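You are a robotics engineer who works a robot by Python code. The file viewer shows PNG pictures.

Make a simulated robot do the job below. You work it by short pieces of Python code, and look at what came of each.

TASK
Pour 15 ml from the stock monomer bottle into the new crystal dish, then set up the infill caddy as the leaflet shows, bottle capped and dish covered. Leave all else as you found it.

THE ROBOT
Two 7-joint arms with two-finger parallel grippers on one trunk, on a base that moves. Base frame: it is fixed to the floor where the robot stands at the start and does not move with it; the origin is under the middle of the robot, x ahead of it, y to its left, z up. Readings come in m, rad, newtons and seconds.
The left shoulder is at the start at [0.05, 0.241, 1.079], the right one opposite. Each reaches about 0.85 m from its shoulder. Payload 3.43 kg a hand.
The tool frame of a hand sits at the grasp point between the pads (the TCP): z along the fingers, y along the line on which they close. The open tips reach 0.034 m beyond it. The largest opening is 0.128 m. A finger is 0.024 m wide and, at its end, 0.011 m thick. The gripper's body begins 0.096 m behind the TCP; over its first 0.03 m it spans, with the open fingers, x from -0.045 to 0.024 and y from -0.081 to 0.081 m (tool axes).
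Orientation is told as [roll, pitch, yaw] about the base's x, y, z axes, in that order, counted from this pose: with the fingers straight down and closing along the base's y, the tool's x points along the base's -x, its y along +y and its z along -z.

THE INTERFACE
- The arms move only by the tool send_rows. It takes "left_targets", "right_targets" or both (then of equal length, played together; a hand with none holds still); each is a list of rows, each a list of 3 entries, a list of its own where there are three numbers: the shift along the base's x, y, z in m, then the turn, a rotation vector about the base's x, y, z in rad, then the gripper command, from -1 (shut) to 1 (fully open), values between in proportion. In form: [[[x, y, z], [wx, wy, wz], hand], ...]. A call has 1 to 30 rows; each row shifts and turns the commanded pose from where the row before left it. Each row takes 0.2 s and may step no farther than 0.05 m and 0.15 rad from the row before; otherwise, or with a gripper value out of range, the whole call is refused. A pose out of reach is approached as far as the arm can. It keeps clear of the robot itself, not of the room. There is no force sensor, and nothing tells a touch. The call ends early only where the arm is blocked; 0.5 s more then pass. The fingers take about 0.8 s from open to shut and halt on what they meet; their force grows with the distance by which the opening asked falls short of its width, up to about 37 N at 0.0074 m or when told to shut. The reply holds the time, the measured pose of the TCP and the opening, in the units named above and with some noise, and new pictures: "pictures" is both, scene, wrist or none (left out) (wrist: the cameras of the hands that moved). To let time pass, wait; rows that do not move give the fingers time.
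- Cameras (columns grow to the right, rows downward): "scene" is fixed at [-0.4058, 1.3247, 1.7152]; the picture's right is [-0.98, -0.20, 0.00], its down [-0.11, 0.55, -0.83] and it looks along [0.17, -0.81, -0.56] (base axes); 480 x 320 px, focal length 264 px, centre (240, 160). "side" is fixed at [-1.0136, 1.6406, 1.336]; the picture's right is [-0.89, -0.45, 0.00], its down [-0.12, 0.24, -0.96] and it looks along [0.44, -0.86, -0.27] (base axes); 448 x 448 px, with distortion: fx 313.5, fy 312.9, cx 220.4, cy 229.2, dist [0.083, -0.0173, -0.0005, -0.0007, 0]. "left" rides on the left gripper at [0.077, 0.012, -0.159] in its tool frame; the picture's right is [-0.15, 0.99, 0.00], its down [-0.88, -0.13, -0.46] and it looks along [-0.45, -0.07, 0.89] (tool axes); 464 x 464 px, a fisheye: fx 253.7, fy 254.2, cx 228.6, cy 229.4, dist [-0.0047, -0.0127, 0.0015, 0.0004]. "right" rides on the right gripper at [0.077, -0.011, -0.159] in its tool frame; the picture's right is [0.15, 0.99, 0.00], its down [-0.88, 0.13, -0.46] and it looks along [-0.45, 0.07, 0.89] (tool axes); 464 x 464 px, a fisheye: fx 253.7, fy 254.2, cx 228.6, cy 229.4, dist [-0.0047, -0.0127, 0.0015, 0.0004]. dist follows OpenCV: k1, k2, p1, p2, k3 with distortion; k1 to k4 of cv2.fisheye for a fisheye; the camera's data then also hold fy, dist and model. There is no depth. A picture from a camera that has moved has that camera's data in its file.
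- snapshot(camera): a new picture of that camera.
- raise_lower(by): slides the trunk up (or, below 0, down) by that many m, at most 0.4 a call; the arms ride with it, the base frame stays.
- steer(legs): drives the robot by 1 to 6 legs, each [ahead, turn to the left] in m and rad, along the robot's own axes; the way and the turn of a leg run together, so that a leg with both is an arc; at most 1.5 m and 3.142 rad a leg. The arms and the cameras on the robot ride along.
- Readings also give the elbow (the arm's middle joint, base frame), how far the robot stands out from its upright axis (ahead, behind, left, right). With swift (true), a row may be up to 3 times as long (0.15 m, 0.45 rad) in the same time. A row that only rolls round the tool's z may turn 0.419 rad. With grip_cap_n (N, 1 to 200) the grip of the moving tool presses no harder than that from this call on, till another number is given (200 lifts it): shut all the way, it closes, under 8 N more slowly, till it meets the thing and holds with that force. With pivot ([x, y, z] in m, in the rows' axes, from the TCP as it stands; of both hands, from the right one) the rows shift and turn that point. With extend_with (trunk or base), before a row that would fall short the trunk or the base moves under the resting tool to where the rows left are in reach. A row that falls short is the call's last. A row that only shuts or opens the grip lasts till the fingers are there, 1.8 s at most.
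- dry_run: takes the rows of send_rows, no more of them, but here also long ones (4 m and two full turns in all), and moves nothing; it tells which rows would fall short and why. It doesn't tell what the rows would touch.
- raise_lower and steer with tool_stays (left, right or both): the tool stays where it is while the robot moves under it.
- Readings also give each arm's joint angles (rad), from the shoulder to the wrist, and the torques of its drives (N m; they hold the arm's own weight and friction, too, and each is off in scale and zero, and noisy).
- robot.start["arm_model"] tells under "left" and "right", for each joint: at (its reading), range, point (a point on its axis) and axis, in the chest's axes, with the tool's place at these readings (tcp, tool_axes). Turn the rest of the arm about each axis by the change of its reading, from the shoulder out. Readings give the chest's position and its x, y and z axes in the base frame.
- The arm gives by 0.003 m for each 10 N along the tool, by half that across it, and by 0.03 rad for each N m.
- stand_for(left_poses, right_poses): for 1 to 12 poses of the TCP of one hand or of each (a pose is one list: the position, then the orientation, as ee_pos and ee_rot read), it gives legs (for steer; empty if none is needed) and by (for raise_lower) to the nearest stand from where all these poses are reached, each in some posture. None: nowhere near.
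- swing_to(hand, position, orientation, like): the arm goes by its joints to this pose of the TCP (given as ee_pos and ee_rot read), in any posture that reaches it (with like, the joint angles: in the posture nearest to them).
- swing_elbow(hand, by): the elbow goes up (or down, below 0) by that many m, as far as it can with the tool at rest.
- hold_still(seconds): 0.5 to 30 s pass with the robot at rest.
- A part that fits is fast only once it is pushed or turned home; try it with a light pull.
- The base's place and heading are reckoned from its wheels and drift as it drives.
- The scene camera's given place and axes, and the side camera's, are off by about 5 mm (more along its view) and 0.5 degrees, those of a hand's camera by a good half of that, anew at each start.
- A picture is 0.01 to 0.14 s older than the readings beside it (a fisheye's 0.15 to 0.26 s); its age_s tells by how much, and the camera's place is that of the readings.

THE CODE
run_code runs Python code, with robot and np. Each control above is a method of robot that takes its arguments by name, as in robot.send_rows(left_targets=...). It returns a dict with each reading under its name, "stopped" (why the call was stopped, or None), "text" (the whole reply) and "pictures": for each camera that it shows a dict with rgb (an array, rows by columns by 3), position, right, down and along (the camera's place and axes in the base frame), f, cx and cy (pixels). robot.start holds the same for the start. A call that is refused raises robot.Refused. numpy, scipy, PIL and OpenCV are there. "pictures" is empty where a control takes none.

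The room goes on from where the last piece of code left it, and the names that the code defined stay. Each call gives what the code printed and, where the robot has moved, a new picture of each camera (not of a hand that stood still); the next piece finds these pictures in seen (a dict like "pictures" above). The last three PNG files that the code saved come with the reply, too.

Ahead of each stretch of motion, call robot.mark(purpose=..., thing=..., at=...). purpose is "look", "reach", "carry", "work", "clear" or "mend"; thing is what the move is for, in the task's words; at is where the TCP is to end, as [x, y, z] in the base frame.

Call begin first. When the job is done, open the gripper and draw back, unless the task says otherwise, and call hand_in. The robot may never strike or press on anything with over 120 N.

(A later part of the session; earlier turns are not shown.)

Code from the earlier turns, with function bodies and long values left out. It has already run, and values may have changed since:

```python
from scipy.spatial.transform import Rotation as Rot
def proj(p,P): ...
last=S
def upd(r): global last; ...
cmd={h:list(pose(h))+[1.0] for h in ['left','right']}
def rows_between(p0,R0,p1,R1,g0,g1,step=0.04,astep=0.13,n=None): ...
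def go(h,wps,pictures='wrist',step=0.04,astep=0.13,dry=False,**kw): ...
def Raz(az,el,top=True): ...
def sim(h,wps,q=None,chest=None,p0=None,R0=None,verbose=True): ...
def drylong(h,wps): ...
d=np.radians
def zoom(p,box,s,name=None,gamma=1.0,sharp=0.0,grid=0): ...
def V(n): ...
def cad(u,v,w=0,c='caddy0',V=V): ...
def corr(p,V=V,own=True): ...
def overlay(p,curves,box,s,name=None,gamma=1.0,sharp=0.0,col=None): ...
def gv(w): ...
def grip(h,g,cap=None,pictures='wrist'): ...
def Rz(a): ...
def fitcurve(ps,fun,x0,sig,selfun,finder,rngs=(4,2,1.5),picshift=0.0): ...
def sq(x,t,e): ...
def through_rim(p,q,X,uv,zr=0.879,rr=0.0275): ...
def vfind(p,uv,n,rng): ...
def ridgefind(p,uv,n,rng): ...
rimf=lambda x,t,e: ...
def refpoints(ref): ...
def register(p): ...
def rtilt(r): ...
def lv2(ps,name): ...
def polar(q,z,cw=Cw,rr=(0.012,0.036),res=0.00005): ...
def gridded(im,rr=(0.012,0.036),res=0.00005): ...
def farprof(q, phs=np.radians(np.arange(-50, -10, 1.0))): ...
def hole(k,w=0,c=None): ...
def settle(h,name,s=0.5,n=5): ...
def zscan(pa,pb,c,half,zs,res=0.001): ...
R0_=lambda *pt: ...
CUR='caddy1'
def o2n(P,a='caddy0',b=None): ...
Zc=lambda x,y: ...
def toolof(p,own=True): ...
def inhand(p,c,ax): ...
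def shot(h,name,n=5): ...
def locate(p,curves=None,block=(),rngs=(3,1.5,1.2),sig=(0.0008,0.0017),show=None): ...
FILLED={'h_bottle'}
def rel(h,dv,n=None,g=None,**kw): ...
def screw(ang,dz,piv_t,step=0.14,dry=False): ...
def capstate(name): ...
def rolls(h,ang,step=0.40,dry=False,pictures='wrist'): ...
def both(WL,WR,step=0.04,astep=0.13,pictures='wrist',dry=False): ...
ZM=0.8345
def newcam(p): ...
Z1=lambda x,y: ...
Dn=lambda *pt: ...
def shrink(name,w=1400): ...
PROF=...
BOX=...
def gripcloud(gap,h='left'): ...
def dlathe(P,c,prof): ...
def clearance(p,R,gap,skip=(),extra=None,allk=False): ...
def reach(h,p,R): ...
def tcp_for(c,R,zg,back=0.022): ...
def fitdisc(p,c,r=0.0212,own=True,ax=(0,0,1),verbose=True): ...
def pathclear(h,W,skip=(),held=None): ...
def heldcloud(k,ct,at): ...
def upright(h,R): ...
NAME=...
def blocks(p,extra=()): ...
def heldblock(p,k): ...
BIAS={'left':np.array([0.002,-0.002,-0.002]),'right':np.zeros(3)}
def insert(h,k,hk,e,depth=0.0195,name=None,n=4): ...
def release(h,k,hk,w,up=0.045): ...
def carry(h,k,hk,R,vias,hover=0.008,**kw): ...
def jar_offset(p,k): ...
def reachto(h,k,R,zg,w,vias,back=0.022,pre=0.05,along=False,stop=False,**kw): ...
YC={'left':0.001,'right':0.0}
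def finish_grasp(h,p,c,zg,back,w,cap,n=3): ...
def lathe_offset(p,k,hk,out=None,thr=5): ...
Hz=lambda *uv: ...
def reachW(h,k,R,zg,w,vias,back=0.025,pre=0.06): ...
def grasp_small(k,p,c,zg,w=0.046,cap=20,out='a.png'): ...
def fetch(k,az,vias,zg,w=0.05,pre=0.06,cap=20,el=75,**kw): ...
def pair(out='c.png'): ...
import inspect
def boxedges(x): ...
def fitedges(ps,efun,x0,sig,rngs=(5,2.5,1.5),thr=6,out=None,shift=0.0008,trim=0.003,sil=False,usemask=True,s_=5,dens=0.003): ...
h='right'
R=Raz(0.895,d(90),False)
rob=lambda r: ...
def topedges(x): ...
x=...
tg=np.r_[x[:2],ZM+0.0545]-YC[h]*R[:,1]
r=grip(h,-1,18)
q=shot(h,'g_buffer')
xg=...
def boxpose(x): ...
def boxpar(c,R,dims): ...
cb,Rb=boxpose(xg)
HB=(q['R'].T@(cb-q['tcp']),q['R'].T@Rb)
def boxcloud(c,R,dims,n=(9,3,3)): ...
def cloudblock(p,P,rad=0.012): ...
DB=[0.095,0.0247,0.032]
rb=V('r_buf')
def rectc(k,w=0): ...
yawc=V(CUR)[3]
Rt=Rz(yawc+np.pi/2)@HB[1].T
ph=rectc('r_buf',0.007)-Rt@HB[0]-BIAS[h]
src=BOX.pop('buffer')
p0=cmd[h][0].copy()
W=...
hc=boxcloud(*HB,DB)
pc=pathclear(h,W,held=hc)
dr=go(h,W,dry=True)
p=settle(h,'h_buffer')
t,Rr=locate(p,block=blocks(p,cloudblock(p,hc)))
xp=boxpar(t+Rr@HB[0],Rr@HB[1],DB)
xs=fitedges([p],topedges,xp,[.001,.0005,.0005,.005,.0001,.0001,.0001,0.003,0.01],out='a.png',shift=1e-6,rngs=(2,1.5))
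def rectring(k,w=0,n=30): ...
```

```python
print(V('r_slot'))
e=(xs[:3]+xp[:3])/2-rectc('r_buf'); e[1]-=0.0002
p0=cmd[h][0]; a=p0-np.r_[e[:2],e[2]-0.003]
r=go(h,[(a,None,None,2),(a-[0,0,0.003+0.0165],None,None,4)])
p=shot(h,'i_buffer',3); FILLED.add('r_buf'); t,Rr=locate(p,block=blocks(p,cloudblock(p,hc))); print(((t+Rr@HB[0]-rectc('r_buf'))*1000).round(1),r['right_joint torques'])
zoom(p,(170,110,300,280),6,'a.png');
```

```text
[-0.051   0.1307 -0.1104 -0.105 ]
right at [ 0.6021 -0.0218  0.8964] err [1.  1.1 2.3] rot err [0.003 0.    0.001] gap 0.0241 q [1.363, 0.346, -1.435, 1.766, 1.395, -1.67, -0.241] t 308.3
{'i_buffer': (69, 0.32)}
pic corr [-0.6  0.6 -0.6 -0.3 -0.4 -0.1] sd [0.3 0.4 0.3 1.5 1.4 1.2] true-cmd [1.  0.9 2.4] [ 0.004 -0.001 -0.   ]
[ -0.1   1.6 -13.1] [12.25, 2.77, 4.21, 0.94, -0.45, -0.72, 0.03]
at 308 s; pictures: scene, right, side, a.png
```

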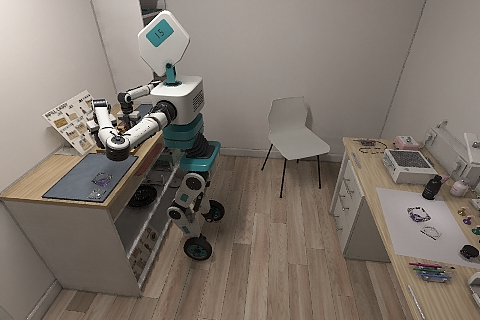

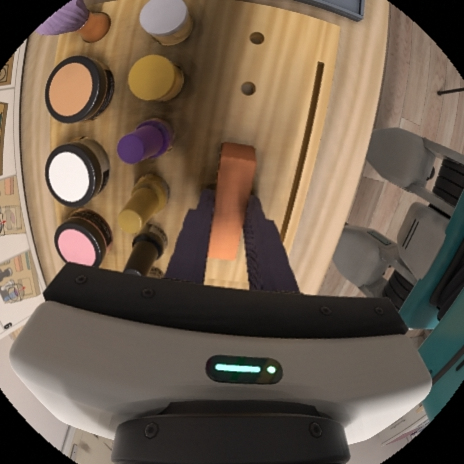

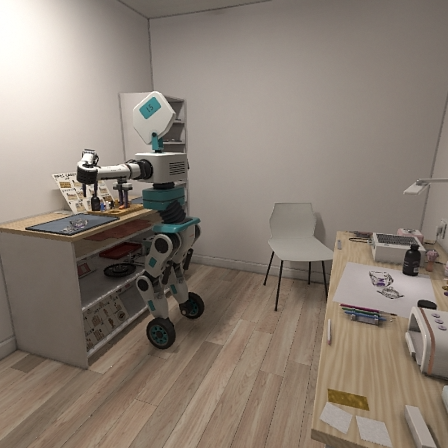

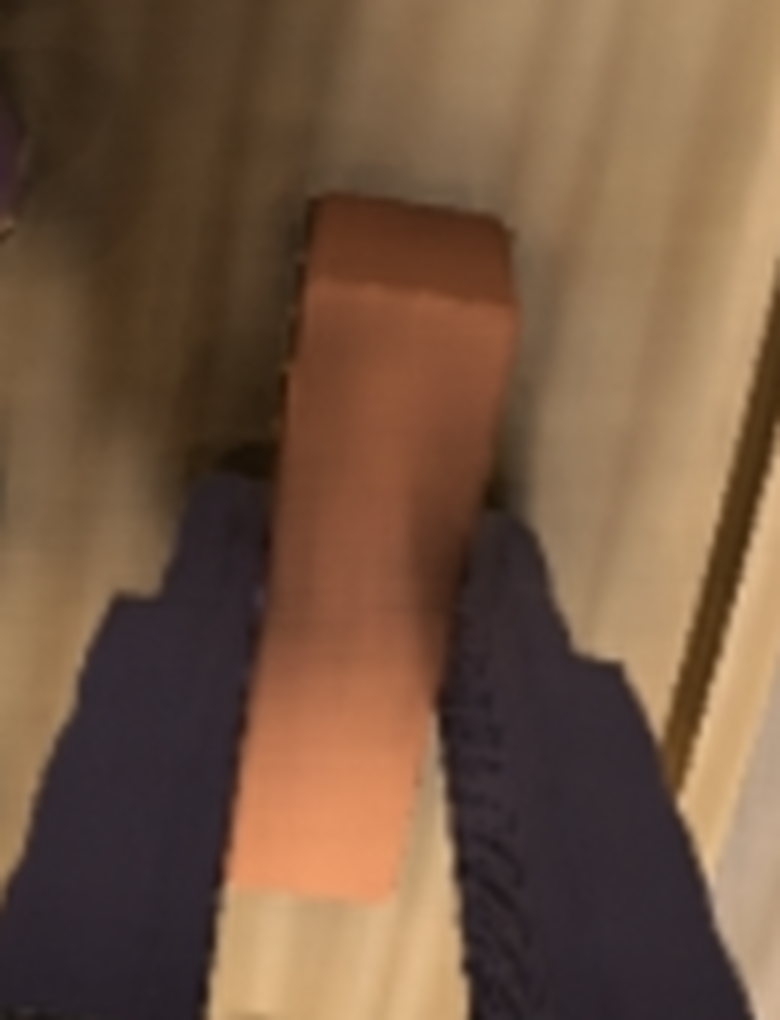

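```python
p=shot(h,'i_buffer2',6); t,Rr=locate(p,block=blocks(p,cloudblock(p,hc)))
best=[]
for pit in (-0.12,-0.2,0.12):
    x0=boxpar(t+Rr@HB[0],Rr@HB[1],DB); x0[7]+=pit; x0[1]-=pit*-0.02*-1
    xs2=fitedges([p],boxedges,x0,[.001,.004,.004,.005,.0001,.0001,.0001,0.1,0.01],out='a.png' if pit==-0.12 else None,shift=1e-6,rngs=(4,2,1.5),usemask=False)
    print(((xs2[:3]-rectc('r_buf'))*1000).round(1))
overlay(p,[rectring('r_buf')],(190,120,280,280),8,'b.png',gamma=0.7);
```

```text
{'i_buffer2': (69, 0.32)}
pic corr [-0.6  0.7 -0.6 -0.3 -0.4 -0.1] sd [0.3 0.4 0.3 1.5 1.4 1.2] true-cmd [1.  0.9 2.4] [ 0.004 -0.001 -0.   ]
fit [ 0.6011 -0.0263  0.8478  1.6687  0.095   0.0245  0.032  -0.1787 -0.0014] sd [0.0002 0.0003 0.0006 0.0016 0.0001 0.0001 0.0001 0.005  0.0063] n 102 med px 0.28 shifts 
[ 0.2 -3.1 -9.6]
fit [ 0.6001 -0.0123  0.8459  1.6613  0.095   0.0247  0.032  -0.0467 -0.0017] sd [0.0006 0.0007 0.0033 0.0034 0.0001 0.0001 0.0001 0.0268 0.0096] n 37 med px 0.37 shifts 
[ -0.8  10.9 -11.5]
fit [ 0.601  -0.0238  0.8429  1.654   0.095   0.0247  0.032   0.044  -0.0041] sd [0.0003 0.0002 0.0005 0.0031 0.0001 0.0001 0.0001 0.012  0.0086] n 53 med px 0.24 shifts 
[  0.1  -0.6 -14.6]
at 308 s; pictures: a.png, b.png
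```

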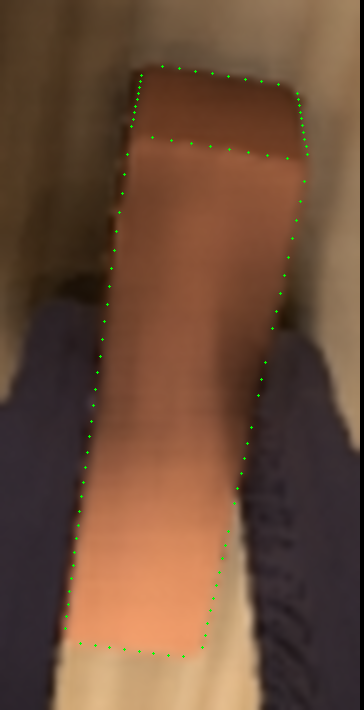

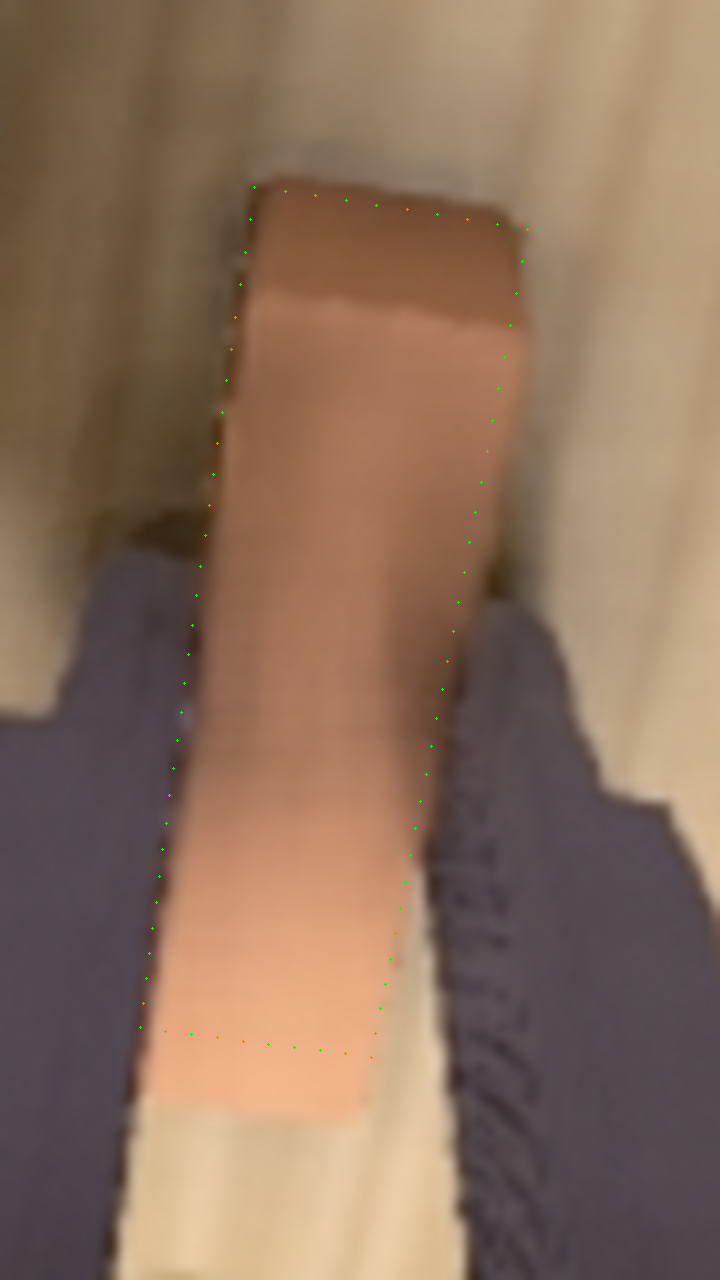

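```python
x0=boxpar(t+Rr@HB[0],Rr@HB[1],DB); x0[7]-=0.15; x0[1]-=0.003
xs2=fitedges([p],boxedges,x0,[.001,.004,.004,.005,.0001,.0001,.0001,0.1,0.01],shift=1e-6,rngs=(4,2,1.5),usemask=False)
cb,Rb=boxpose(xs2); HB=(Rr.T@(cb-t),Rr.T@Rb); hc=boxcloud(*HB,DB); print(HB)
ua=cad(np.array(1.),np.array(0.),0,CUR)-cad(np.array(0.),np.array(0.),0,CUR); va=np.cross([0,0,1.],ua)
def bufpose(du,dv,dz,tilt):
    Rb=Rot.from_rotvec(-va*tilt).as_matrix()@Rz(yawc+np.pi/2); c=rectc('r_buf',dz)+ua*du+va*dv; R=Rb@HB[1].T; return c-R@HB[0],R
pa,Ra=bufpose(-0.0002,0,-0.0012,0.07); b=np.array([0.0012,0.0,-0.001])
dR=Rr@cmd[h][1].T
print(pa-t,clearance(pa,Ra,0.024,allk=True))
robot.mark(purpose='mend',thing=NAME['buffer'],at=pa.tolist())
go(h,[(pa-b,Ra,None,3)]); p=settle(h,'i_buffer3'); t,Rr=locate(p,block=blocks(p,cloudblock(p,hc)))
xp=boxpar(t+Rr@HB[0],Rr@HB[1],DB); xs=fitedges([p],boxedges,xp,[.001,.002,.002,.005,.0001,.0001,.0001,0.03,0.01],out='a.png',shift=1e-6,rngs=(3,2,1.5),usemask=False)
for xx in (xp,xs): e=xx[:3]-rectc('r_buf'); print((np.array([e@ua,e@va,e[2]])*1000).round(1),xx[7:],xx[3]-yawc-np.pi/2)
overlay(p,[rectring('r_buf')],(190,120,280,280),8,'b.png',gamma=0.7);
```

```text
fit [ 0.6011 -0.0263  0.8479  1.6687  0.095   0.0245  0.032  -0.1792 -0.0014] sd [0.0002 0.0002 0.0005 0.0016 0.0001 0.0001 0.0001 0.005  0.0063] n 102 med px 0.28 shifts 
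(array([0.0043, 0.0012, 0.0486]), array([[-0.9836,  0.0008, -0.1801],
       [ 0.0031,  0.9999, -0.0127],
       [ 0.1801, -0.0131, -0.9836]]))
[-0.0005 -0.002   0.0086] {'bottle': np.float64(0.09615414957113325), 'pink': np.float64(0.08927602659951217), 'white': np.float64(0.08127181885069638), 'orange': np.float64(0.10469682096017856), 'duster': np.float64(0.12565543347027125), 'blue': np.float64(0.11855405748106858), 'whiteb': np.float64(0.07529316089399797), 'black': np.float64(0.038772184402921045), 'gold': np.float64(0.025203006495411913), 'purple': np.float64(0.03908792789340164), 'yellow': np.float64(0.07428925187299973), 'grey': np.float64(0.1185629856175096), 'dish': np.float64(0.39668764791199257), 'lid': np.float64(0.48633891543028307), 'rest': np.float64(0.20104936840439522), 'shelf': np.float64(0.4695528963855774), 'file': np.float64(0.3313259127053307), 'mat': np.float64(0.035093503409347804), 'caddy': np.float64(0.012153333248865037), 'leaflet': np.float64(0.22510240121303873)}
right at [ 0.6015 -0.0237  0.9051] err [ 1.2  0.3 -0.9] rot err [0.001 0.005 0.003] gap 0.024 q [1.335, 0.429, -1.379, 1.833, 1.408, -1.602, -0.267] t 309.3
{'i_buffer3': (65, 0.35)}
pic corr [-1.7  0.1 -0.7  0.4 -0.8 -0.8] sd [0.3 0.4 0.4 1.5 1.4 1.3] true-cmd [ 1.1 -1.1 -2. ] [0.002 0.004 0.004]
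fit [ 0.6014 -0.0256  0.8574  1.675   0.095   0.0246  0.032  -0.1001 -0.0134] sd [0.0002 0.0004 0.0006 0.0021 0.0001 0.0001 0.0001 0.0057 0.0066] n 80 med px 0.53 shifts 
[ 0.8 -0.4 -2.2] [-0.0676 -0.0031] 0.0041689250381593546
[ 2.5  0.3 -0.1] [-0.1001 -0.0134] 0.009086673878400342
at 310 s; pictures: scene, right, side, a.png, b.png
```

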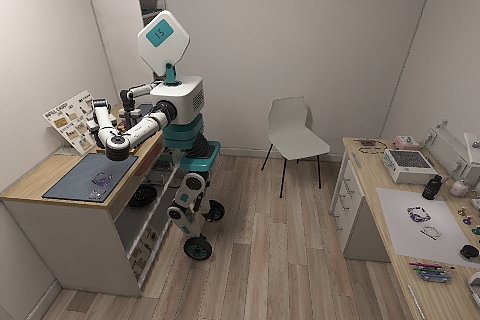

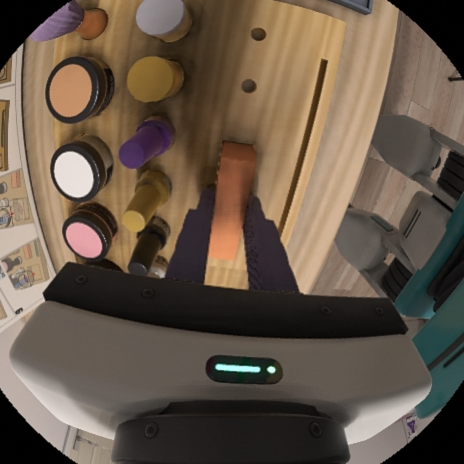

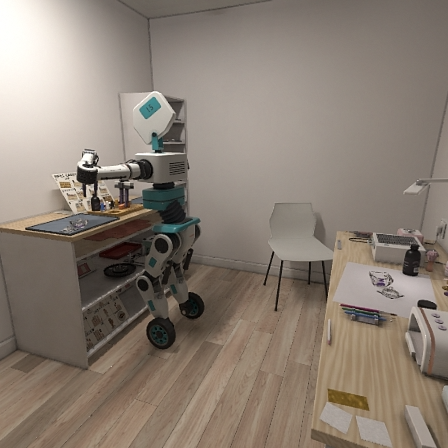

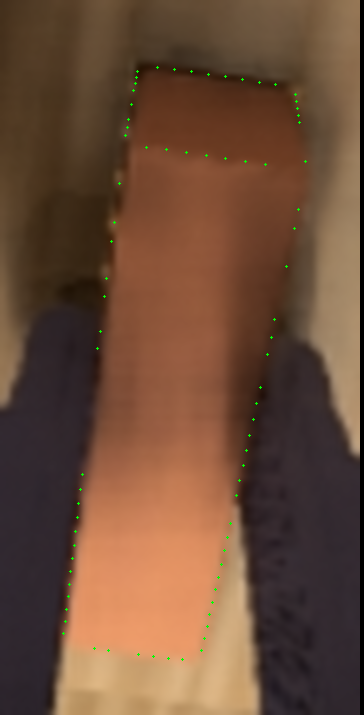

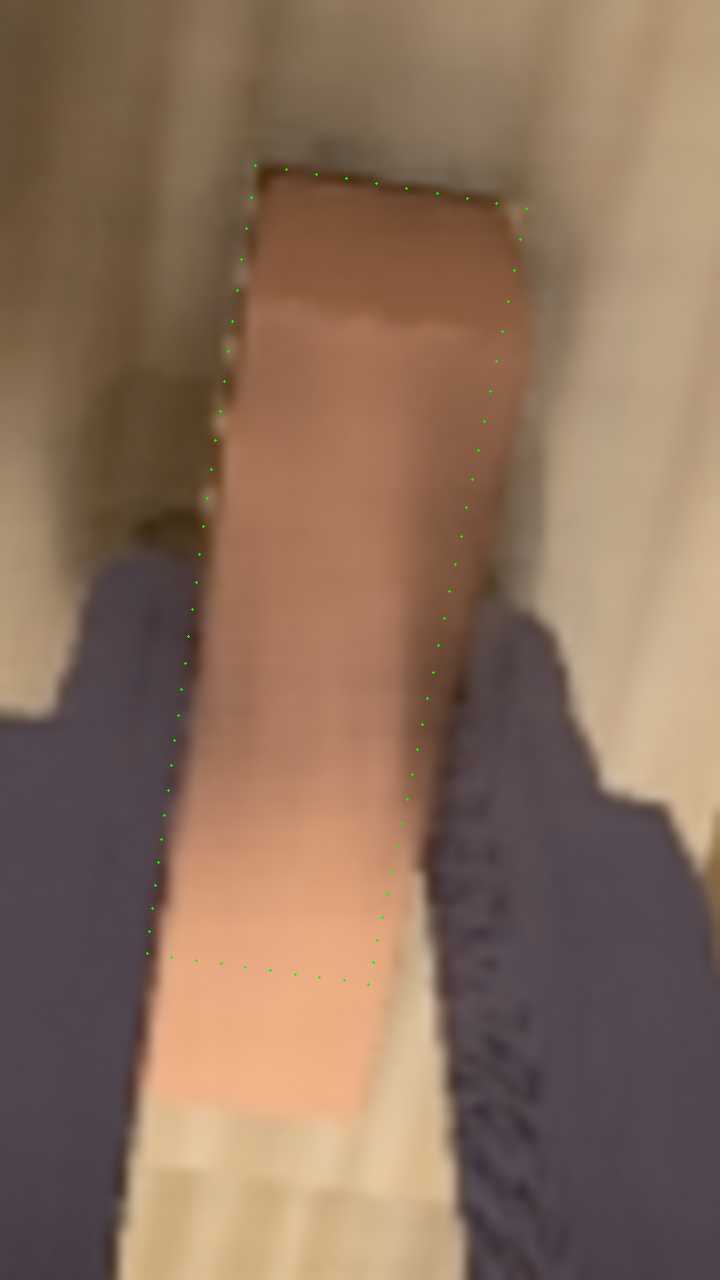

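```python
b=t-cmd[h][0]; print(b)
p1,R1=bufpose(-0.0014,0,-0.0022,0.065); p2,R2=bufpose(-0.0012,0,-0.0065,0.045); p3,R3=bufpose(-0.0005,0,-0.0115,0.02)
print(clearance(p3,R3,0.024))
robot.mark(purpose='mend',thing=NAME['buffer'],at=p3.tolist())
r=go(h,[(p1-b,R1,None,1),(p2-b,R2,None,2),(p3-b,R3,None,2)]); p=shot(h,'i_buffer4',4); t,Rr=locate(p,block=blocks(p,cloudblock(p,hc)))
xp=boxpar(t+Rr@HB[0],Rr@HB[1],DB); xs=fitedges([p],topedges,xp,[.001,.002,.002,.005,.0001,.0001,.0001,0.03,0.01],out='a.png',shift=1e-6,rngs=(3,2,1.5),usemask=False)
for xx in (xp,xs): e=xx[:3]-rectc('r_buf'); print((np.array([e@ua,e@va,e[2]])*1000).round(1),xx[7:],xx[3]-yawc-np.pi/2)
print(r['right_joint torques'])
overlay(p,[rectring('r_buf')],(190,120,280,280),8,'b.png',gamma=0.7);
```

```text
[ 0.0011 -0.0011 -0.002 ]
(1, 'caddy')
right at [ 0.6007 -0.0256  0.8964] err [ 0.1 -0.6 -0.2] rot err [0.006 0.006 0.005] gap 0.024 q [1.299, 0.473, -1.367, 1.848, 1.4, -1.545, -0.298] t 311.1
{'i_buffer4': (62, 0.21)}
pic corr [-1.5  1.3 -1.2  0.1 -0.4 -0.1] sd [0.3 0.4 0.4 1.5 1.4 1.3] true-cmd [ 1.5 -1.9 -1.2] [0.007 0.005 0.003]
fit [ 0.601  -0.0222  0.8459  1.6669  0.095   0.0246  0.032  -0.0183  0.001 ] sd [0.0003 0.0007 0.0008 0.0022 0.0001 0.0001 0.0001 0.0084 0.0093] n 71 med px 0.38 shifts 
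[ -0.    0.1 -10.7] [-0.0128  0.0033] 0.0032905425335907346
[ -1.    0.2 -11.5] [-0.0183  0.001 ] 0.0010236297281613904
[13.48, 1.41, 5.63, 1.62, -0.27, -0.29, 0.03]
at 311 s; pictures: scene, right, side, a.png, b.png
```

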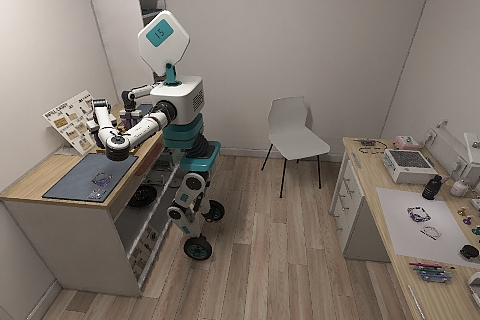

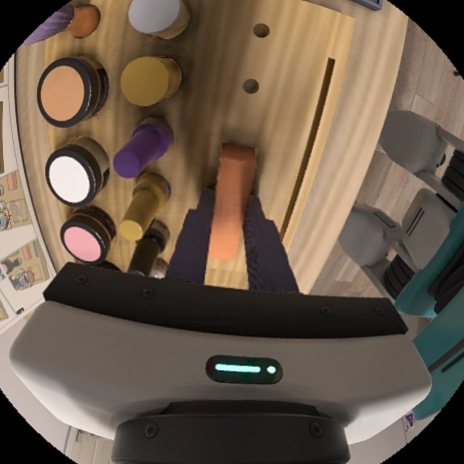

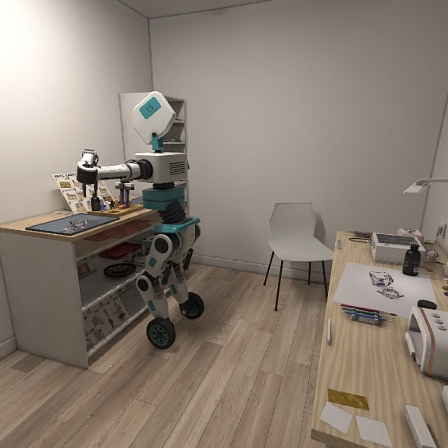

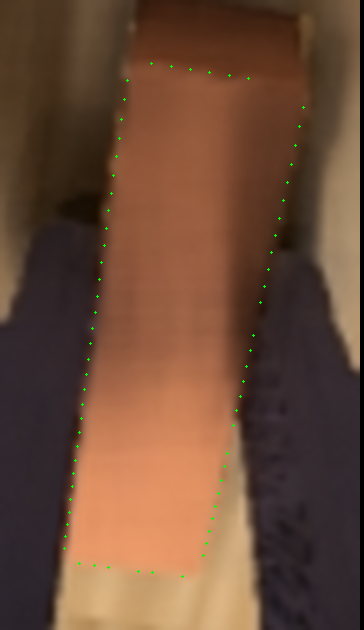

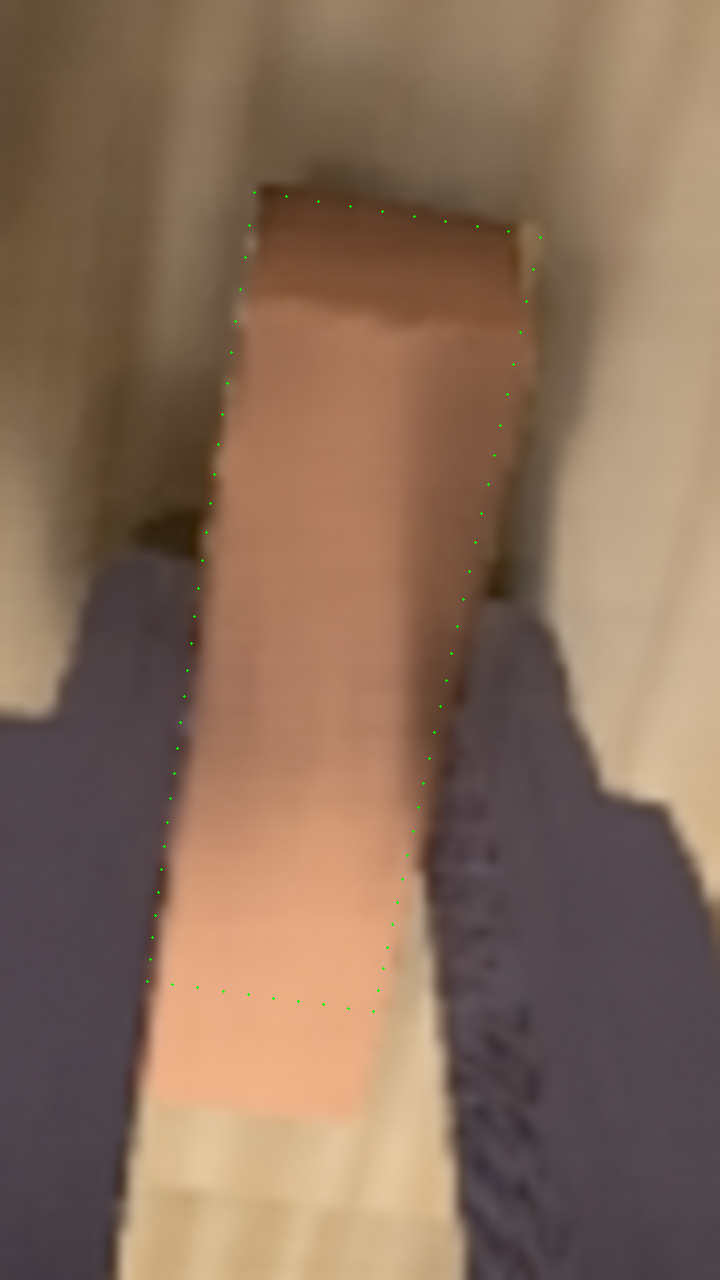

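```python
p0=cmd[h][0].copy(); robot.mark(purpose='clear',thing=NAME['buffer'],at=(p0+[0,0,0.04]).tolist())
go(h,[(None,None,gv(0.04),1),(None,None,None,1),(p0+[0,-0.008,0.04],None,None,2)])
BOX['buffer']=(rectc('r_buf',-0.004),[0.0475,0.0125,0.016],yawc+np.pi/2)
p=settle(h,'r_buffer'); t,Rr=locate(p,block=blocks(p,[(proj(corr(p),x),16) for x in boxcloud(rectc('r_buf',-0.02),Rz(yawc+np.pi/2),DB)]))
xs=fitedges([p],topedges,boxpar(rectc('r_buf',-0.018),Rz(yawc+np.pi/2),DB),[.001,.001,.005,.005,.0001,.0001,.0001,0.03,0.01],out='a.png',shift=1e-6,rngs=(3,2,1.5),usemask=True)
e=xs[:3]-rectc('r_buf'); print((np.array([e@ua,e@va,e[2]])*1000).round(1),xs[7:])
```

```text
right at [ 0.6007 -0.0346  0.9361] err [ 0.1 -1.6 -0.5] rot err [0.001 0.003 0.002] gap 0.0401 q [1.361, 0.485, -1.311, 1.871, 1.475, -1.62, -0.286] t 312.6
{'r_buffer': (87, 0.27)}
pic corr [-0.9  0.3 -1.5 -0.  -0.5 -0.9] sd [0.4 0.4 0.2 1.3 1.3 1.2] true-cmd [ 1.9 -2.3 -0.4] [-0.001  0.004  0.004]
fit [ 0.6014 -0.0206  0.8339  1.6676  0.095   0.0245  0.032   0.0209 -0.0006] sd [0.0003 0.0007 0.001  0.0024 0.0001 0.0001 0.0001 0.0095 0.0094] n 78 med px 0.23 shifts 
[ -2.5   0.8 -23.5] [ 0.0209 -0.0006]
at 313 s; pictures: scene, right, side, a.png
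```

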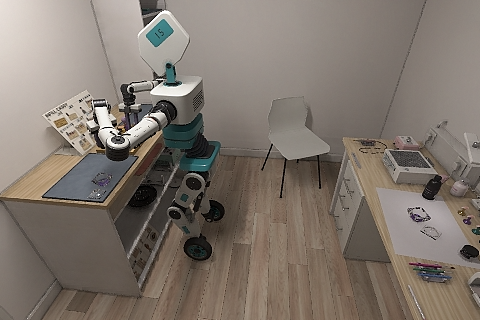

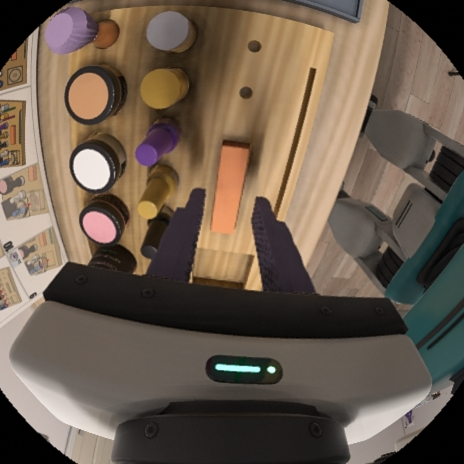

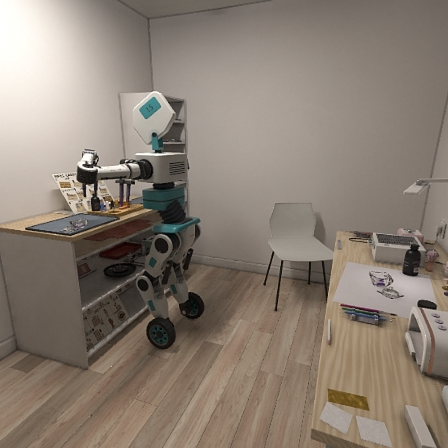

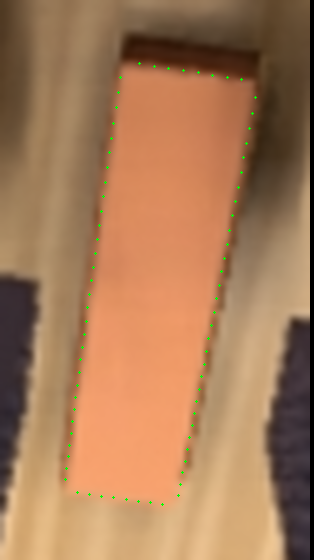

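```python
def frame(x,z): return np.array([x,np.cross(z,x),z]).T
def hand_frames(phi,el):
    a=np.array([np.cos(phi),np.sin(phi),0]); m=np.array([-np.sin(phi),np.cos(phi),0]); k=np.array([0,0,1.])
    return a,frame(a,np.cos(el)*m-np.sin(el)*k),frame(a,-np.sin(el)*m-np.cos(el)*k)
cf=np.array([0.7179,-0.4969,ZM]); af=np.array([np.cos(-1.3595),np.sin(-1.3595),0]); Rp=frame(af,np.array([0,0,-1.]))
pg=cf-0.04*af+[0,0,0.034]; print(pg,clearance(pg,Rp,0.045,allk=True))
print(last['right_elbow'] if 'right_elbow' in last else list(last.keys()))
Rs=frame(ua,np.array([0,0,-1.])); ps=rectc('r_slot',0.06)
for phi,el,C in ((-0.45,45,(0.58,-0.10,0.97)),(-0.2,45,(0.58,-0.08,0.97)),(-0.7,50,(0.60,-0.12,0.97))):
    a,RR,RL=hand_frames(phi,d(el)); C=np.array(C)
    pR=C-0.04*a-0.0325*RR[:,2]; pL=C-(0.014-0.011+0.034)*RL[:,2]
    print('phi',phi,'el',el,clearance(pR,RR,0.028),clearance(pL,RL,0.03))
    sim('right',[((0.66,-0.25,0.96),Rp),(pg,Rp),(pg+[0,0,0.06],Rp),(pR,RR)])
    sim('left',[(pL-0.06*RL[:,2],RL),(pL,RL),(ps,Rs)])
```

```text
[ 0.7095 -0.4578  0.8685] {'bottle': np.float64(0.498125746445716), 'pink': np.float64(0.42244194471055513), 'white': np.float64(0.3549490393823215), 'orange': np.float64(0.28803223354084573), 'duster': np.float64(0.22989692794461764), 'blue': np.float64(0.5265631792997124), 'whiteb': np.float64(0.4800864697885465), 'black': np.float64(0.4336865758214994), 'gold': np.float64(0.38737315064971234), 'purple': np.float64(0.3411868032252227), 'yellow': np.float64(0.29342009845795525), 'grey': np.float64(0.24854113161072836), 'dish': np.float64(0.8139164576310967), 'lid': np.float64(0.9071593958451087), 'rest': np.float64(0.03539159901958681), 'shelf': np.float64(0.0472143075669699), 'file': np.float64(0.008499999999999968), 'buffer': np.float64(0.36376099495407627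), 'mat': np.float64(0.0), 'caddy': np.float64(0.24062406267652453), 'leaflet': np.float64(0.23325682544542242)}
[0.5253, -0.3554, 1.1096]
phi -0.45 el 45 (93, 'caddy') (73, 'purple')
[ 0.66 -0.25  0.96] [ 1.55  0.92 -1.44  1.77  1.58 -1.68 -0.91] err 0.0 elbow [ 0.45 -0.47  1.16]
[ 0.7095 -0.4578  0.8685] [ 1.43  1.08 -1.54  1.25  1.54 -1.45 -1.58] err 0.0 elbow [ 0.41 -0.5   1.14]
[ 0.7095 -0.4578  0.9285] [ 1.54  1.09 -1.52  1.27  1.55 -1.59 -1.58] err 0.0 elbow [ 0.41 -0.5   1.16]
[ 0.534  -0.1033  0.993 ] [ 1.41  1.33 -1.42  2.51  1.43 -0.82 -1.41] err 0.0171 elbow [ 0.35 -0.53  1.15]
[ 0.6098 -0.0382  1.0386] [ 1.41  0.38 -1.21  1.5  -1.1   1.39  0.63] err 0.0 elbow [0.52 0.35 1.12]
[ 0.5914 -0.0764  0.9962] [ 1.35  0.32 -1.28  1.54 -1.18  1.28  0.66] err 0.0 elbow [0.52 0.33 1.1 ]
[ 0.5522 -0.068   0.9174] [ 1.63 -0.01 -1.66  1.62 -1.51  1.48  0.12] err 0.0 elbow [0.54 0.23 1.18]
phi -0.2 el 45 (93, 'caddy') (77, 'purple')
[ 0.66 -0.25  0.96] [ 1.55  0.92 -1.44  1.77  1.58 -1.68 -0.91] err 0.0 elbow [ 0.45 -0.47  1.16]
[ 0.7095 -0.4578  0.8685] [ 1.43  1.08 -1.54  1.25  1.54 -1.45 -1.58] err 0.0 elbow [ 0.41 -0.5   1.14]
[ 0.7095 -0.4578  0.9285] [ 1.54  1.09 -1.52  1.27  1.55 -1.59 -1.58] err 0.0 elbow [ 0.41 -0.5   1.16]
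[ 0.5362 -0.0946  0.993 ] [ 1.39  1.27 -1.39  2.39  1.74 -0.85 -1.86] err 0.0 elbow [ 0.36 -0.52  1.15]
[ 0.5936 -0.0128  1.0386] [ 1.37  0.57 -1.18  1.8  -1.23  1.23  0.95] err 0.0 elbow [0.49 0.4  1.12]
[ 0.5852 -0.0544  0.9962] [ 1.31  0.48 -1.26  1.8  -1.34  1.13  0.99] err 0.0 elbow [0.5  0.38 1.1 ]
[ 0.5522 -0.068   0.9174] [ 1.62 -0.01 -1.65  1.62 -1.53  1.49  0.12] err 0.0 elbow [0.54 0.23 1.18]
phi -0.7 el 50 (95, 'caddy') (58, 'purple')
[ 0.66 -0.25  0.96] [ 1.55  0.92 -1.44  1.77  1.58 -1.68 -0.91] err 0.0 elbow [ 0.45 -0.47  1.16]
[ 0.7095 -0.4578  0.8685] [ 1.43  1.08 -1.54  1.25  1.54 -1.45 -1.58] err 0.0 elbow [ 0.41 -0.5   1.14]
[ 0.7095 -0.4578  0.9285] [ 1.54  1.09 -1.52  1.27  1.55 -1.59 -1.58] err 0.0 elbow [ 0.41 -0.5   1.16]
[ 0.5559 -0.1102  0.9949] [ 1.48  1.21 -1.42  2.51  1.24 -1.03 -0.97] err 0.0223 elbow [ 0.38 -0.52  1.16]
[ 0.6479 -0.0632  1.0324] [ 1.46  0.11 -1.26  0.95 -0.97  1.63  0.18] err 0.0 elbow [0.54 0.27 1.14]
[ 0.6183 -0.0983  0.9938] [ 1.39  0.09 -1.31  1.07 -0.99  1.49  0.23] err 0.0 elbow [0.54 0.26 1.11]
[ 0.5522 -0.068   0.9174] [ 1.67 -0.01 -1.7   1.62 -1.47  1.43  0.12] err 0.0 elbow [0.54 0.23 1.19]
at 313 s; pictures: none, as the robot has not moved
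```

```python
for phi,el,C in ((-0.15,50,(0.60,-0.04,0.96)),(-0.25,52,(0.61,-0.05,0.96))):
    a,RR,RL=hand_frames(phi,d(el)); C=np.array(C)
    pR=C-0.04*a-0.0325*RR[:,2]; pL=C-(0.014-0.011+0.034)*RL[:,2]
    print('phi',phi,'el',el,clearance(pR,RR,0.028),clearance(pL,RL,0.03),clearance(pL-0.06*RL[:,2],RL,0.03))
    sim('right',[((0.66,-0.25,0.96),Rp),(pg,Rp),(pg+[0,0,0.06],Rp),(pR,RR)])
    sim('left',[(pL-0.06*RL[:,2],RL),(pL,RL),(ps,Rs)])
    print(drylong('right',[((0.66,-0.25,0.96),Rp),(pg,Rp),(pg+[0,0,0.06],Rp),(pR,RR)]))
    print(robot.dry_run(right_targets=rows_between(*cmd['right'][:2],pR,RR,0,0,n=8)+[[[0,0,0],[0,0,0],0]]*3,left_targets=rows_between(*cmd['left'][:2],pL-0.06*RL[:,2],RL,0,0,n=8)+rows_between(pL-0.06*RL[:,2],RL,pL,RL,-0.5,-0.5,n=3))['text'])
print(PROF['bottle'][-3:],PROF['duster'][-3:])
```

```text
phi -0.15 el 50 (76, 'buffer') (51, 'gold') (71, 'black')
[ 0.66 -0.25  0.96] [ 1.55  0.92 -1.44  1.77  1.58 -1.68 -0.91] err 0.0 elbow [ 0.45 -0.47  1.16]
[ 0.7095 -0.4578  0.8685] [ 1.43  1.08 -1.54  1.25  1.54 -1.45 -1.58] err 0.0 elbow [ 0.41 -0.5   1.14]
[ 0.7095 -0.4578  0.9285] [ 1.54  1.09 -1.52  1.27  1.55 -1.59 -1.58] err 0.0 elbow [ 0.41 -0.5   1.16]
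[ 0.5573 -0.0547  0.9849] [ 1.41  1.01 -1.39  2.28  1.65 -0.97 -1.74] err 0.0 elbow [ 0.43 -0.49  1.14]
[0.6111 0.0335 1.0224] [ 1.27  0.72 -1.15  1.81 -1.15  1.18  0.79] err 0.0 elbow [0.46 0.44 1.1 ]
[ 0.6042 -0.012   0.9838] [ 1.23  0.63 -1.23  1.8  -1.26  1.07  0.84] err 0.0 elbow [0.47 0.42 1.08]
[ 0.5522 -0.068   0.9174] [ 1.61 -0.01 -1.64  1.62 -1.53  1.5   0.12] err 0.0 elbow [0.54 0.23 1.17]
every row is in reach
every row is in reach
phi -0.25 el 52 (75, 'buffer') (35, 'bottle') (50, 'bottle')
[ 0.66 -0.25  0.96] [ 1.55  0.92 -1.44  1.77  1.58 -1.68 -0.91] err 0.0 elbow [ 0.45 -0.47  1.16]
[ 0.7095 -0.4578  0.8685] [ 1.43  1.08 -1.54  1.25  1.54 -1.45 -1.58] err 0.0 elbow [ 0.41 -0.5   1.14]
[ 0.7095 -0.4578  0.9285] [ 1.54  1.09 -1.52  1.27  1.55 -1.59 -1.58] err 0.0 elbow [ 0.41 -0.5   1.16]
[ 0.5663 -0.0595  0.9856] [ 1.44  1.01 -1.4   2.29  1.57 -1.   -1.59] err 0.0 elbow [ 0.43 -0.48  1.14]
[0.6289 0.0241 1.0197] [ 1.28  0.63 -1.15  1.63 -1.08  1.26  0.62] err 0.0 elbow [0.48 0.42 1.1 ]
[ 0.6172 -0.0218  0.9828] [ 1.23  0.55 -1.22  1.65 -1.17  1.14  0.66] err 0.0 elbow [0.49 0.4  1.08]
[ 0.5522 -0.068   0.9174] [ 1.62 -0.01 -1.65  1.62 -1.53  1.49  0.12] err 0.0 elbow [0.54 0.23 1.18]
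every row is in reach
every row is in reach
[(0.0145, 0.119), (0.0145, 0.138), (0, 0.138)] [(0.0197, 0.083), (0.0132, 0.0945), (0, 0.0945)]
at 313 s; pictures: scene, side
```

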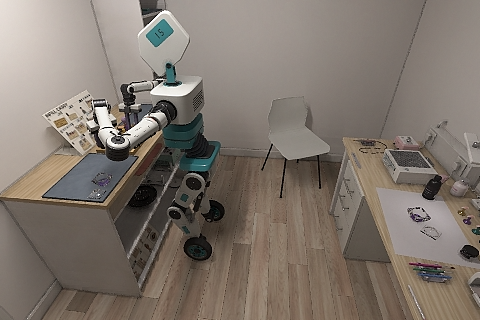

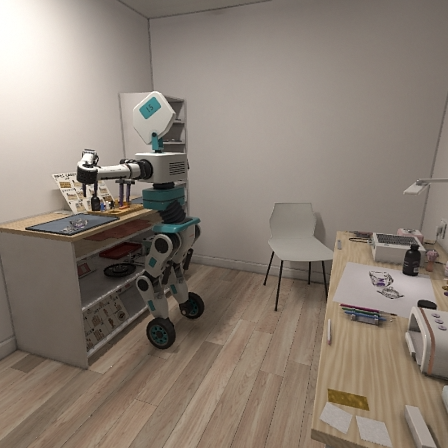

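```python
h='right'; BIAS[h]=np.array([0.0012,-0.0015,-0.0012]); pg_=pg-BIAS[h]
W=[((0.615,-0.12,0.965),Raz(1.68,d(87),False),gv(0.044)),((0.67,-0.30,0.955),Rp,None),(pg_+[0,0.012,0.04],Rp,None),(pg_+[0,0,0.016],Rp,None,2)]
pc=pathclear(h,W); dr=go(h,W,dry=True); print(pc,dr); assert min(pc)[0]>6 and 'every' in dr
robot.mark(purpose='reach',thing=NAME['file'],at=pg.tolist())
go(h,W,step=0.045,astep=0.14); p=settle(h,'p_file')
DF=[0.179,0.0278,0.0033]
def filetop(x): return [e for e in boxedges(x) if (e[2]+e[3])@boxpose(x)[1][:,2]>0.5]
x=fitedges([p],filetop,[0.7179,-0.4969,ZM,-1.3595,*DF,0,0],[.003,.003,.002,.02,.0005,.0001,.0002,1e-6,1e-6],out='a.png',shift=1e-6,trim=0.0125)
print(p['tcp'],p['tcp']-p['cmd'][0], Rot.from_matrix(p['R']@Rp.T).as_rotvec())
```

```text
[(24, 'purple'), (38, 'grey'), (26, 'rest'), (15, 'file')] every row is in reach
right at [ 0.7106 -0.4574  0.8853] err [ 2.3 -1.1 -0.4] rot err [0.003 0.003 0.006] gap 0.0441 q [1.297, 1.072, -1.297, 1.248, 1.442, -1.562, -1.597] t 316.3
fit [ 0.715  -0.4967  0.8355 -1.3608  0.1791  0.0278  0.0033  0.      0.    ] sd [0.0001 0.0002 0.0006 0.0013 0.0005 0.0001 0.0002 0.     0.    ] n 77 med px 0.11 shifts 
[ 0.7108 -0.4591  0.8842] [ 0.0025 -0.0028 -0.0015] [0.0011 0.0025 0.0045]
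at 317 s; pictures: scene, right, side, a.png
```

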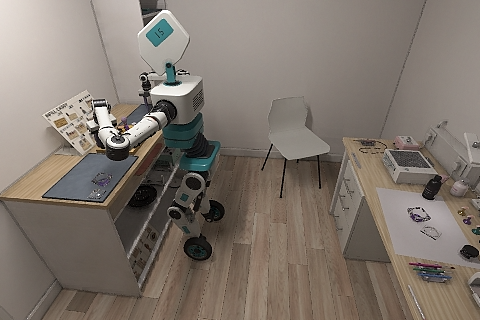

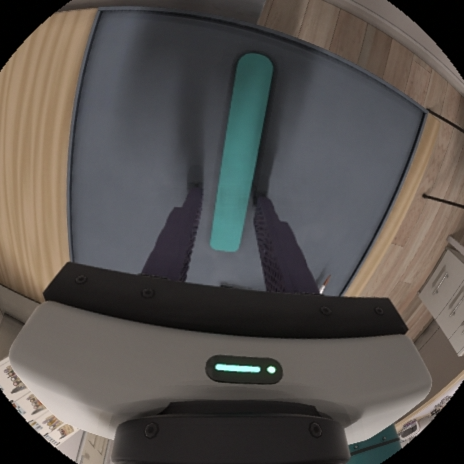

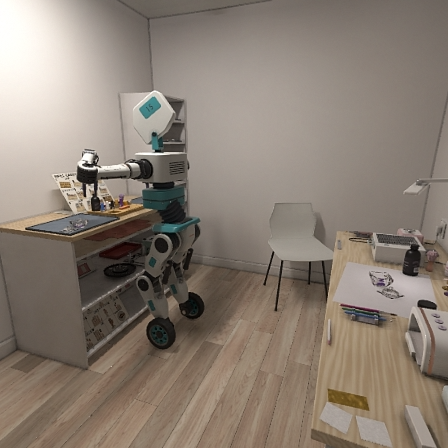

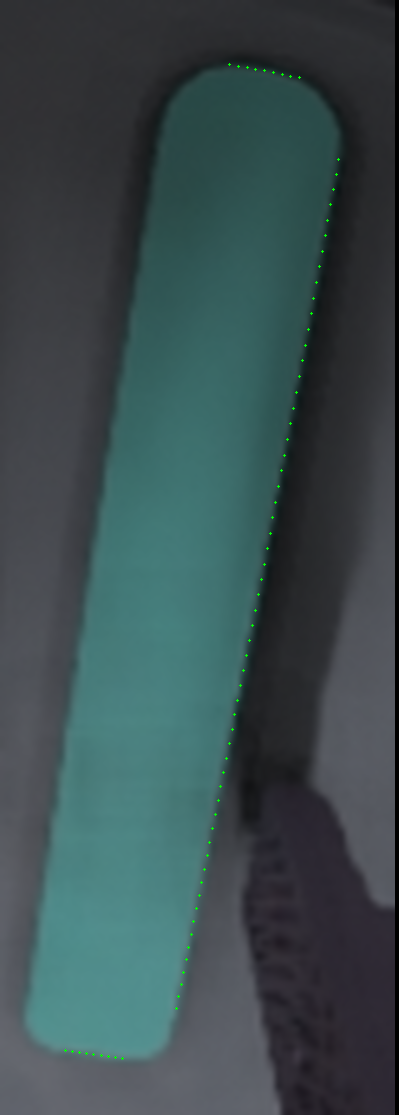

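```python
def filetop(x):
    n=boxpose(x)[1][:,2]; return [(e[0],e[1],n,-n) for e in boxedges(x) if (e[2]+e[3])@n>0.5]
x=fitedges([p],filetop,[0.715,-0.4967,ZM,-1.3595,*DF,0,0],[.003,.003,.002,.02,.0005,.0001,.0002,1e-6,1e-6],shift=1e-6,trim=0.0125)
af=np.array([np.cos(x[3]),np.sin(x[3]),0]); Rp2=Rz(x[3]+1.3595-0.003)@Rp
tg=np.r_[x[:2],ZM+0.034-0.0004]-0.04*af-YC[h]*Rp[:,1]; print(tg-p['tcp'])
r=go(h,[(cmd[h][0]+(tg-p['tcp']),Rp2,gv(0.039),3)]); print(r['right_joint torques'])
p2=shot(h,'p_file2',4); x2=fitedges([p2],filetop,x,[.003,.003,.002,.02,.0002,.0001,.00001,1e-6,1e-6],shift=1e-6,trim=0.0125)
c2,R2=boxpose(x2); print('file bottom in tool',p2['R'].T@(c2-p2['tcp']),p2['tcp'])
zoom(p2,(170,150,300,270),8,'a.png',gamma=0.6);
```

```text
fit [ 0.7152 -0.4967  0.8359 -1.3594  0.1788  0.0279  0.0033 -0.     -0.    ] sd [0.0001 0.0001 0.0006 0.0009 0.0004 0.0001 0.0002 0.     0.    ] n 136 med px 0.16 shifts 
[-0.0035  0.0016 -0.0161]
right at [ 0.7063 -0.455   0.8726] err [ 1.5 -0.3  3. ] rot err [0.002 0.    0.005] gap 0.0388 q [1.265, 1.079, -1.299, 1.272, 1.435, -1.531, -1.576] t 318.5
[9.84, 2.84, 4.04, 0.86, 0.13, -0.23, 0.09]
fit [ 0.7137 -0.4951  0.8368 -1.3644  0.1788  0.0279  0.0033 -0.     -0.    ] sd [0.0001 0.0001 0.0003 0.0009 0.0002 0.0001 0.     0.     0.    ] n 135 med px 0.15 shifts 
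file bottom in tool [0.0408 0.0024 0.0352] [ 0.7075 -0.4548  0.8721]
at 319 s; pictures: scene, right, side, a.png
```

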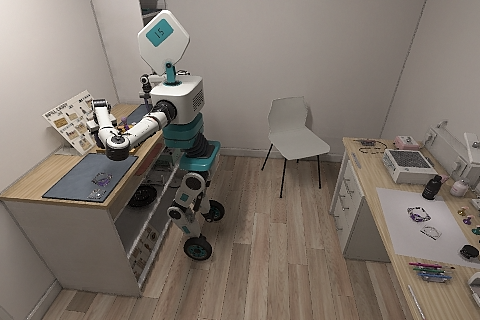

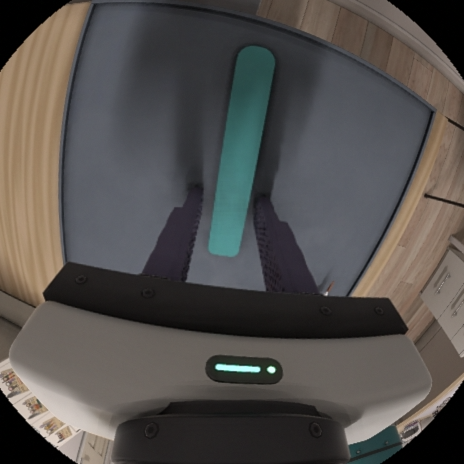

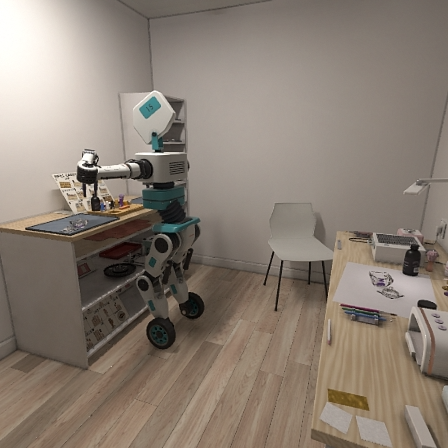

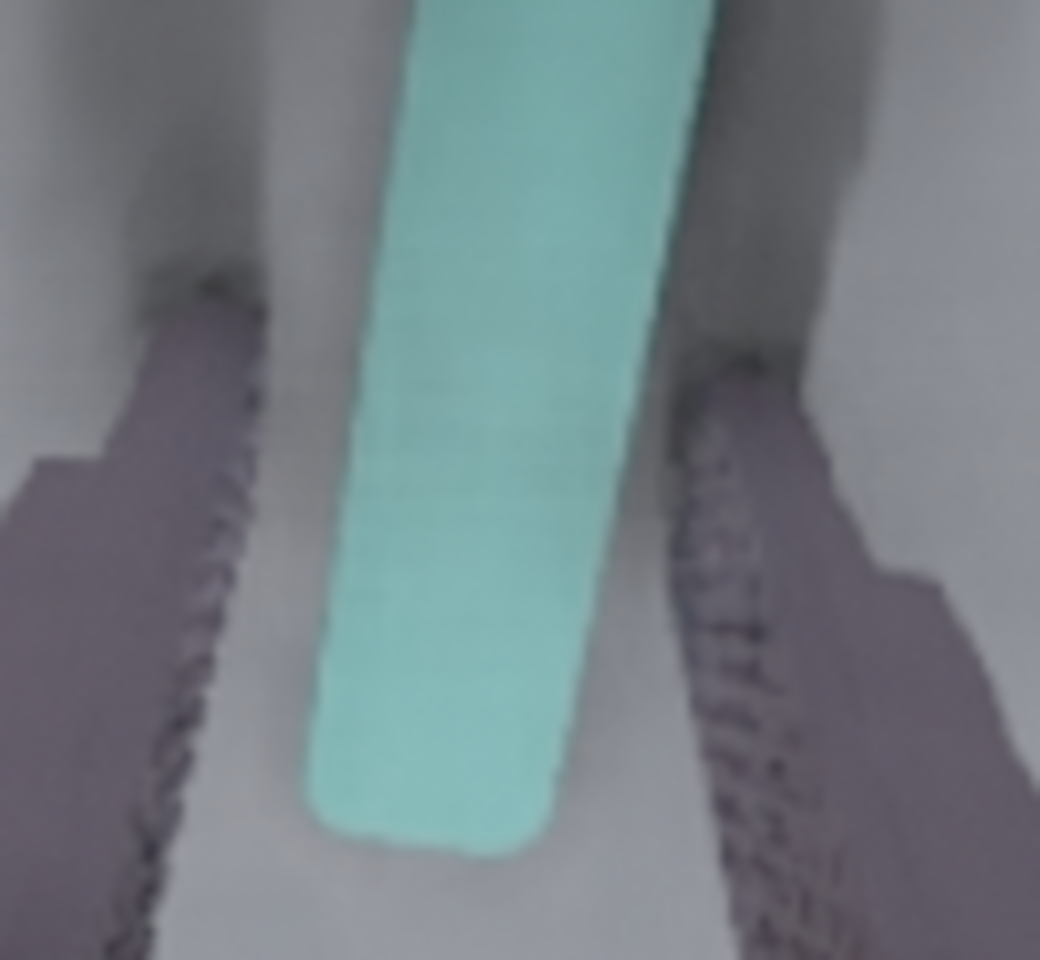

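```python
r=upd(robot.send_rows(right_targets=[[[0,0,0.002],[0,0,0],gv(0.034)],[[0,0,0],[0,0,0],-1]],grip_cap_n=16,pictures='wrist')); cmd[h][0]=cmd[h][0]+[0,0,0.002]; cmd[h][2]=-1
print(r['right_finger_gap'],r['right_ee_pos'],r['right_joint torques'],r['stopped'])
p2=shot(h,'g_file',4); x2=fitedges([p2],filetop,x2,[.003,.003,.002,.02,.0002,.0001,.00001,1e-6,1e-6],shift=1e-6,trim=0.0125)
c2,R2=boxpose(x2); HF=(p2['R'].T@(c2-p2['tcp']),p2['R'].T@R2); print('file bottom in tool',HF,p2['tcp'])
zoom(p2,(170,150,300,270),8,'a.png',gamma=0.6);
```

```text
0.0271 [0.7062, -0.4555, 0.8705] [11.2, 3.31, 5.48, 1.61, 0.13, 0.32, 0.06] None
fit [ 0.7124 -0.4951  0.8368 -1.3574  0.1787  0.028   0.0033 -0.     -0.    ] sd [0.0001 0.0001 0.0003 0.0013 0.0002 0.0001 0.     0.     0.    ] n 100 med px 0.14 shifts 
file bottom in tool (array([0.0407, 0.0007, 0.0346]), array([[ 1.    , -0.0013,  0.0004],
       [-0.0013, -1.    ,  0.0041],
       [ 0.0004, -0.0041, -1.    ]])) [ 0.7047 -0.455   0.8714]
at 320 s; pictures: scene, right, side, a.png
```

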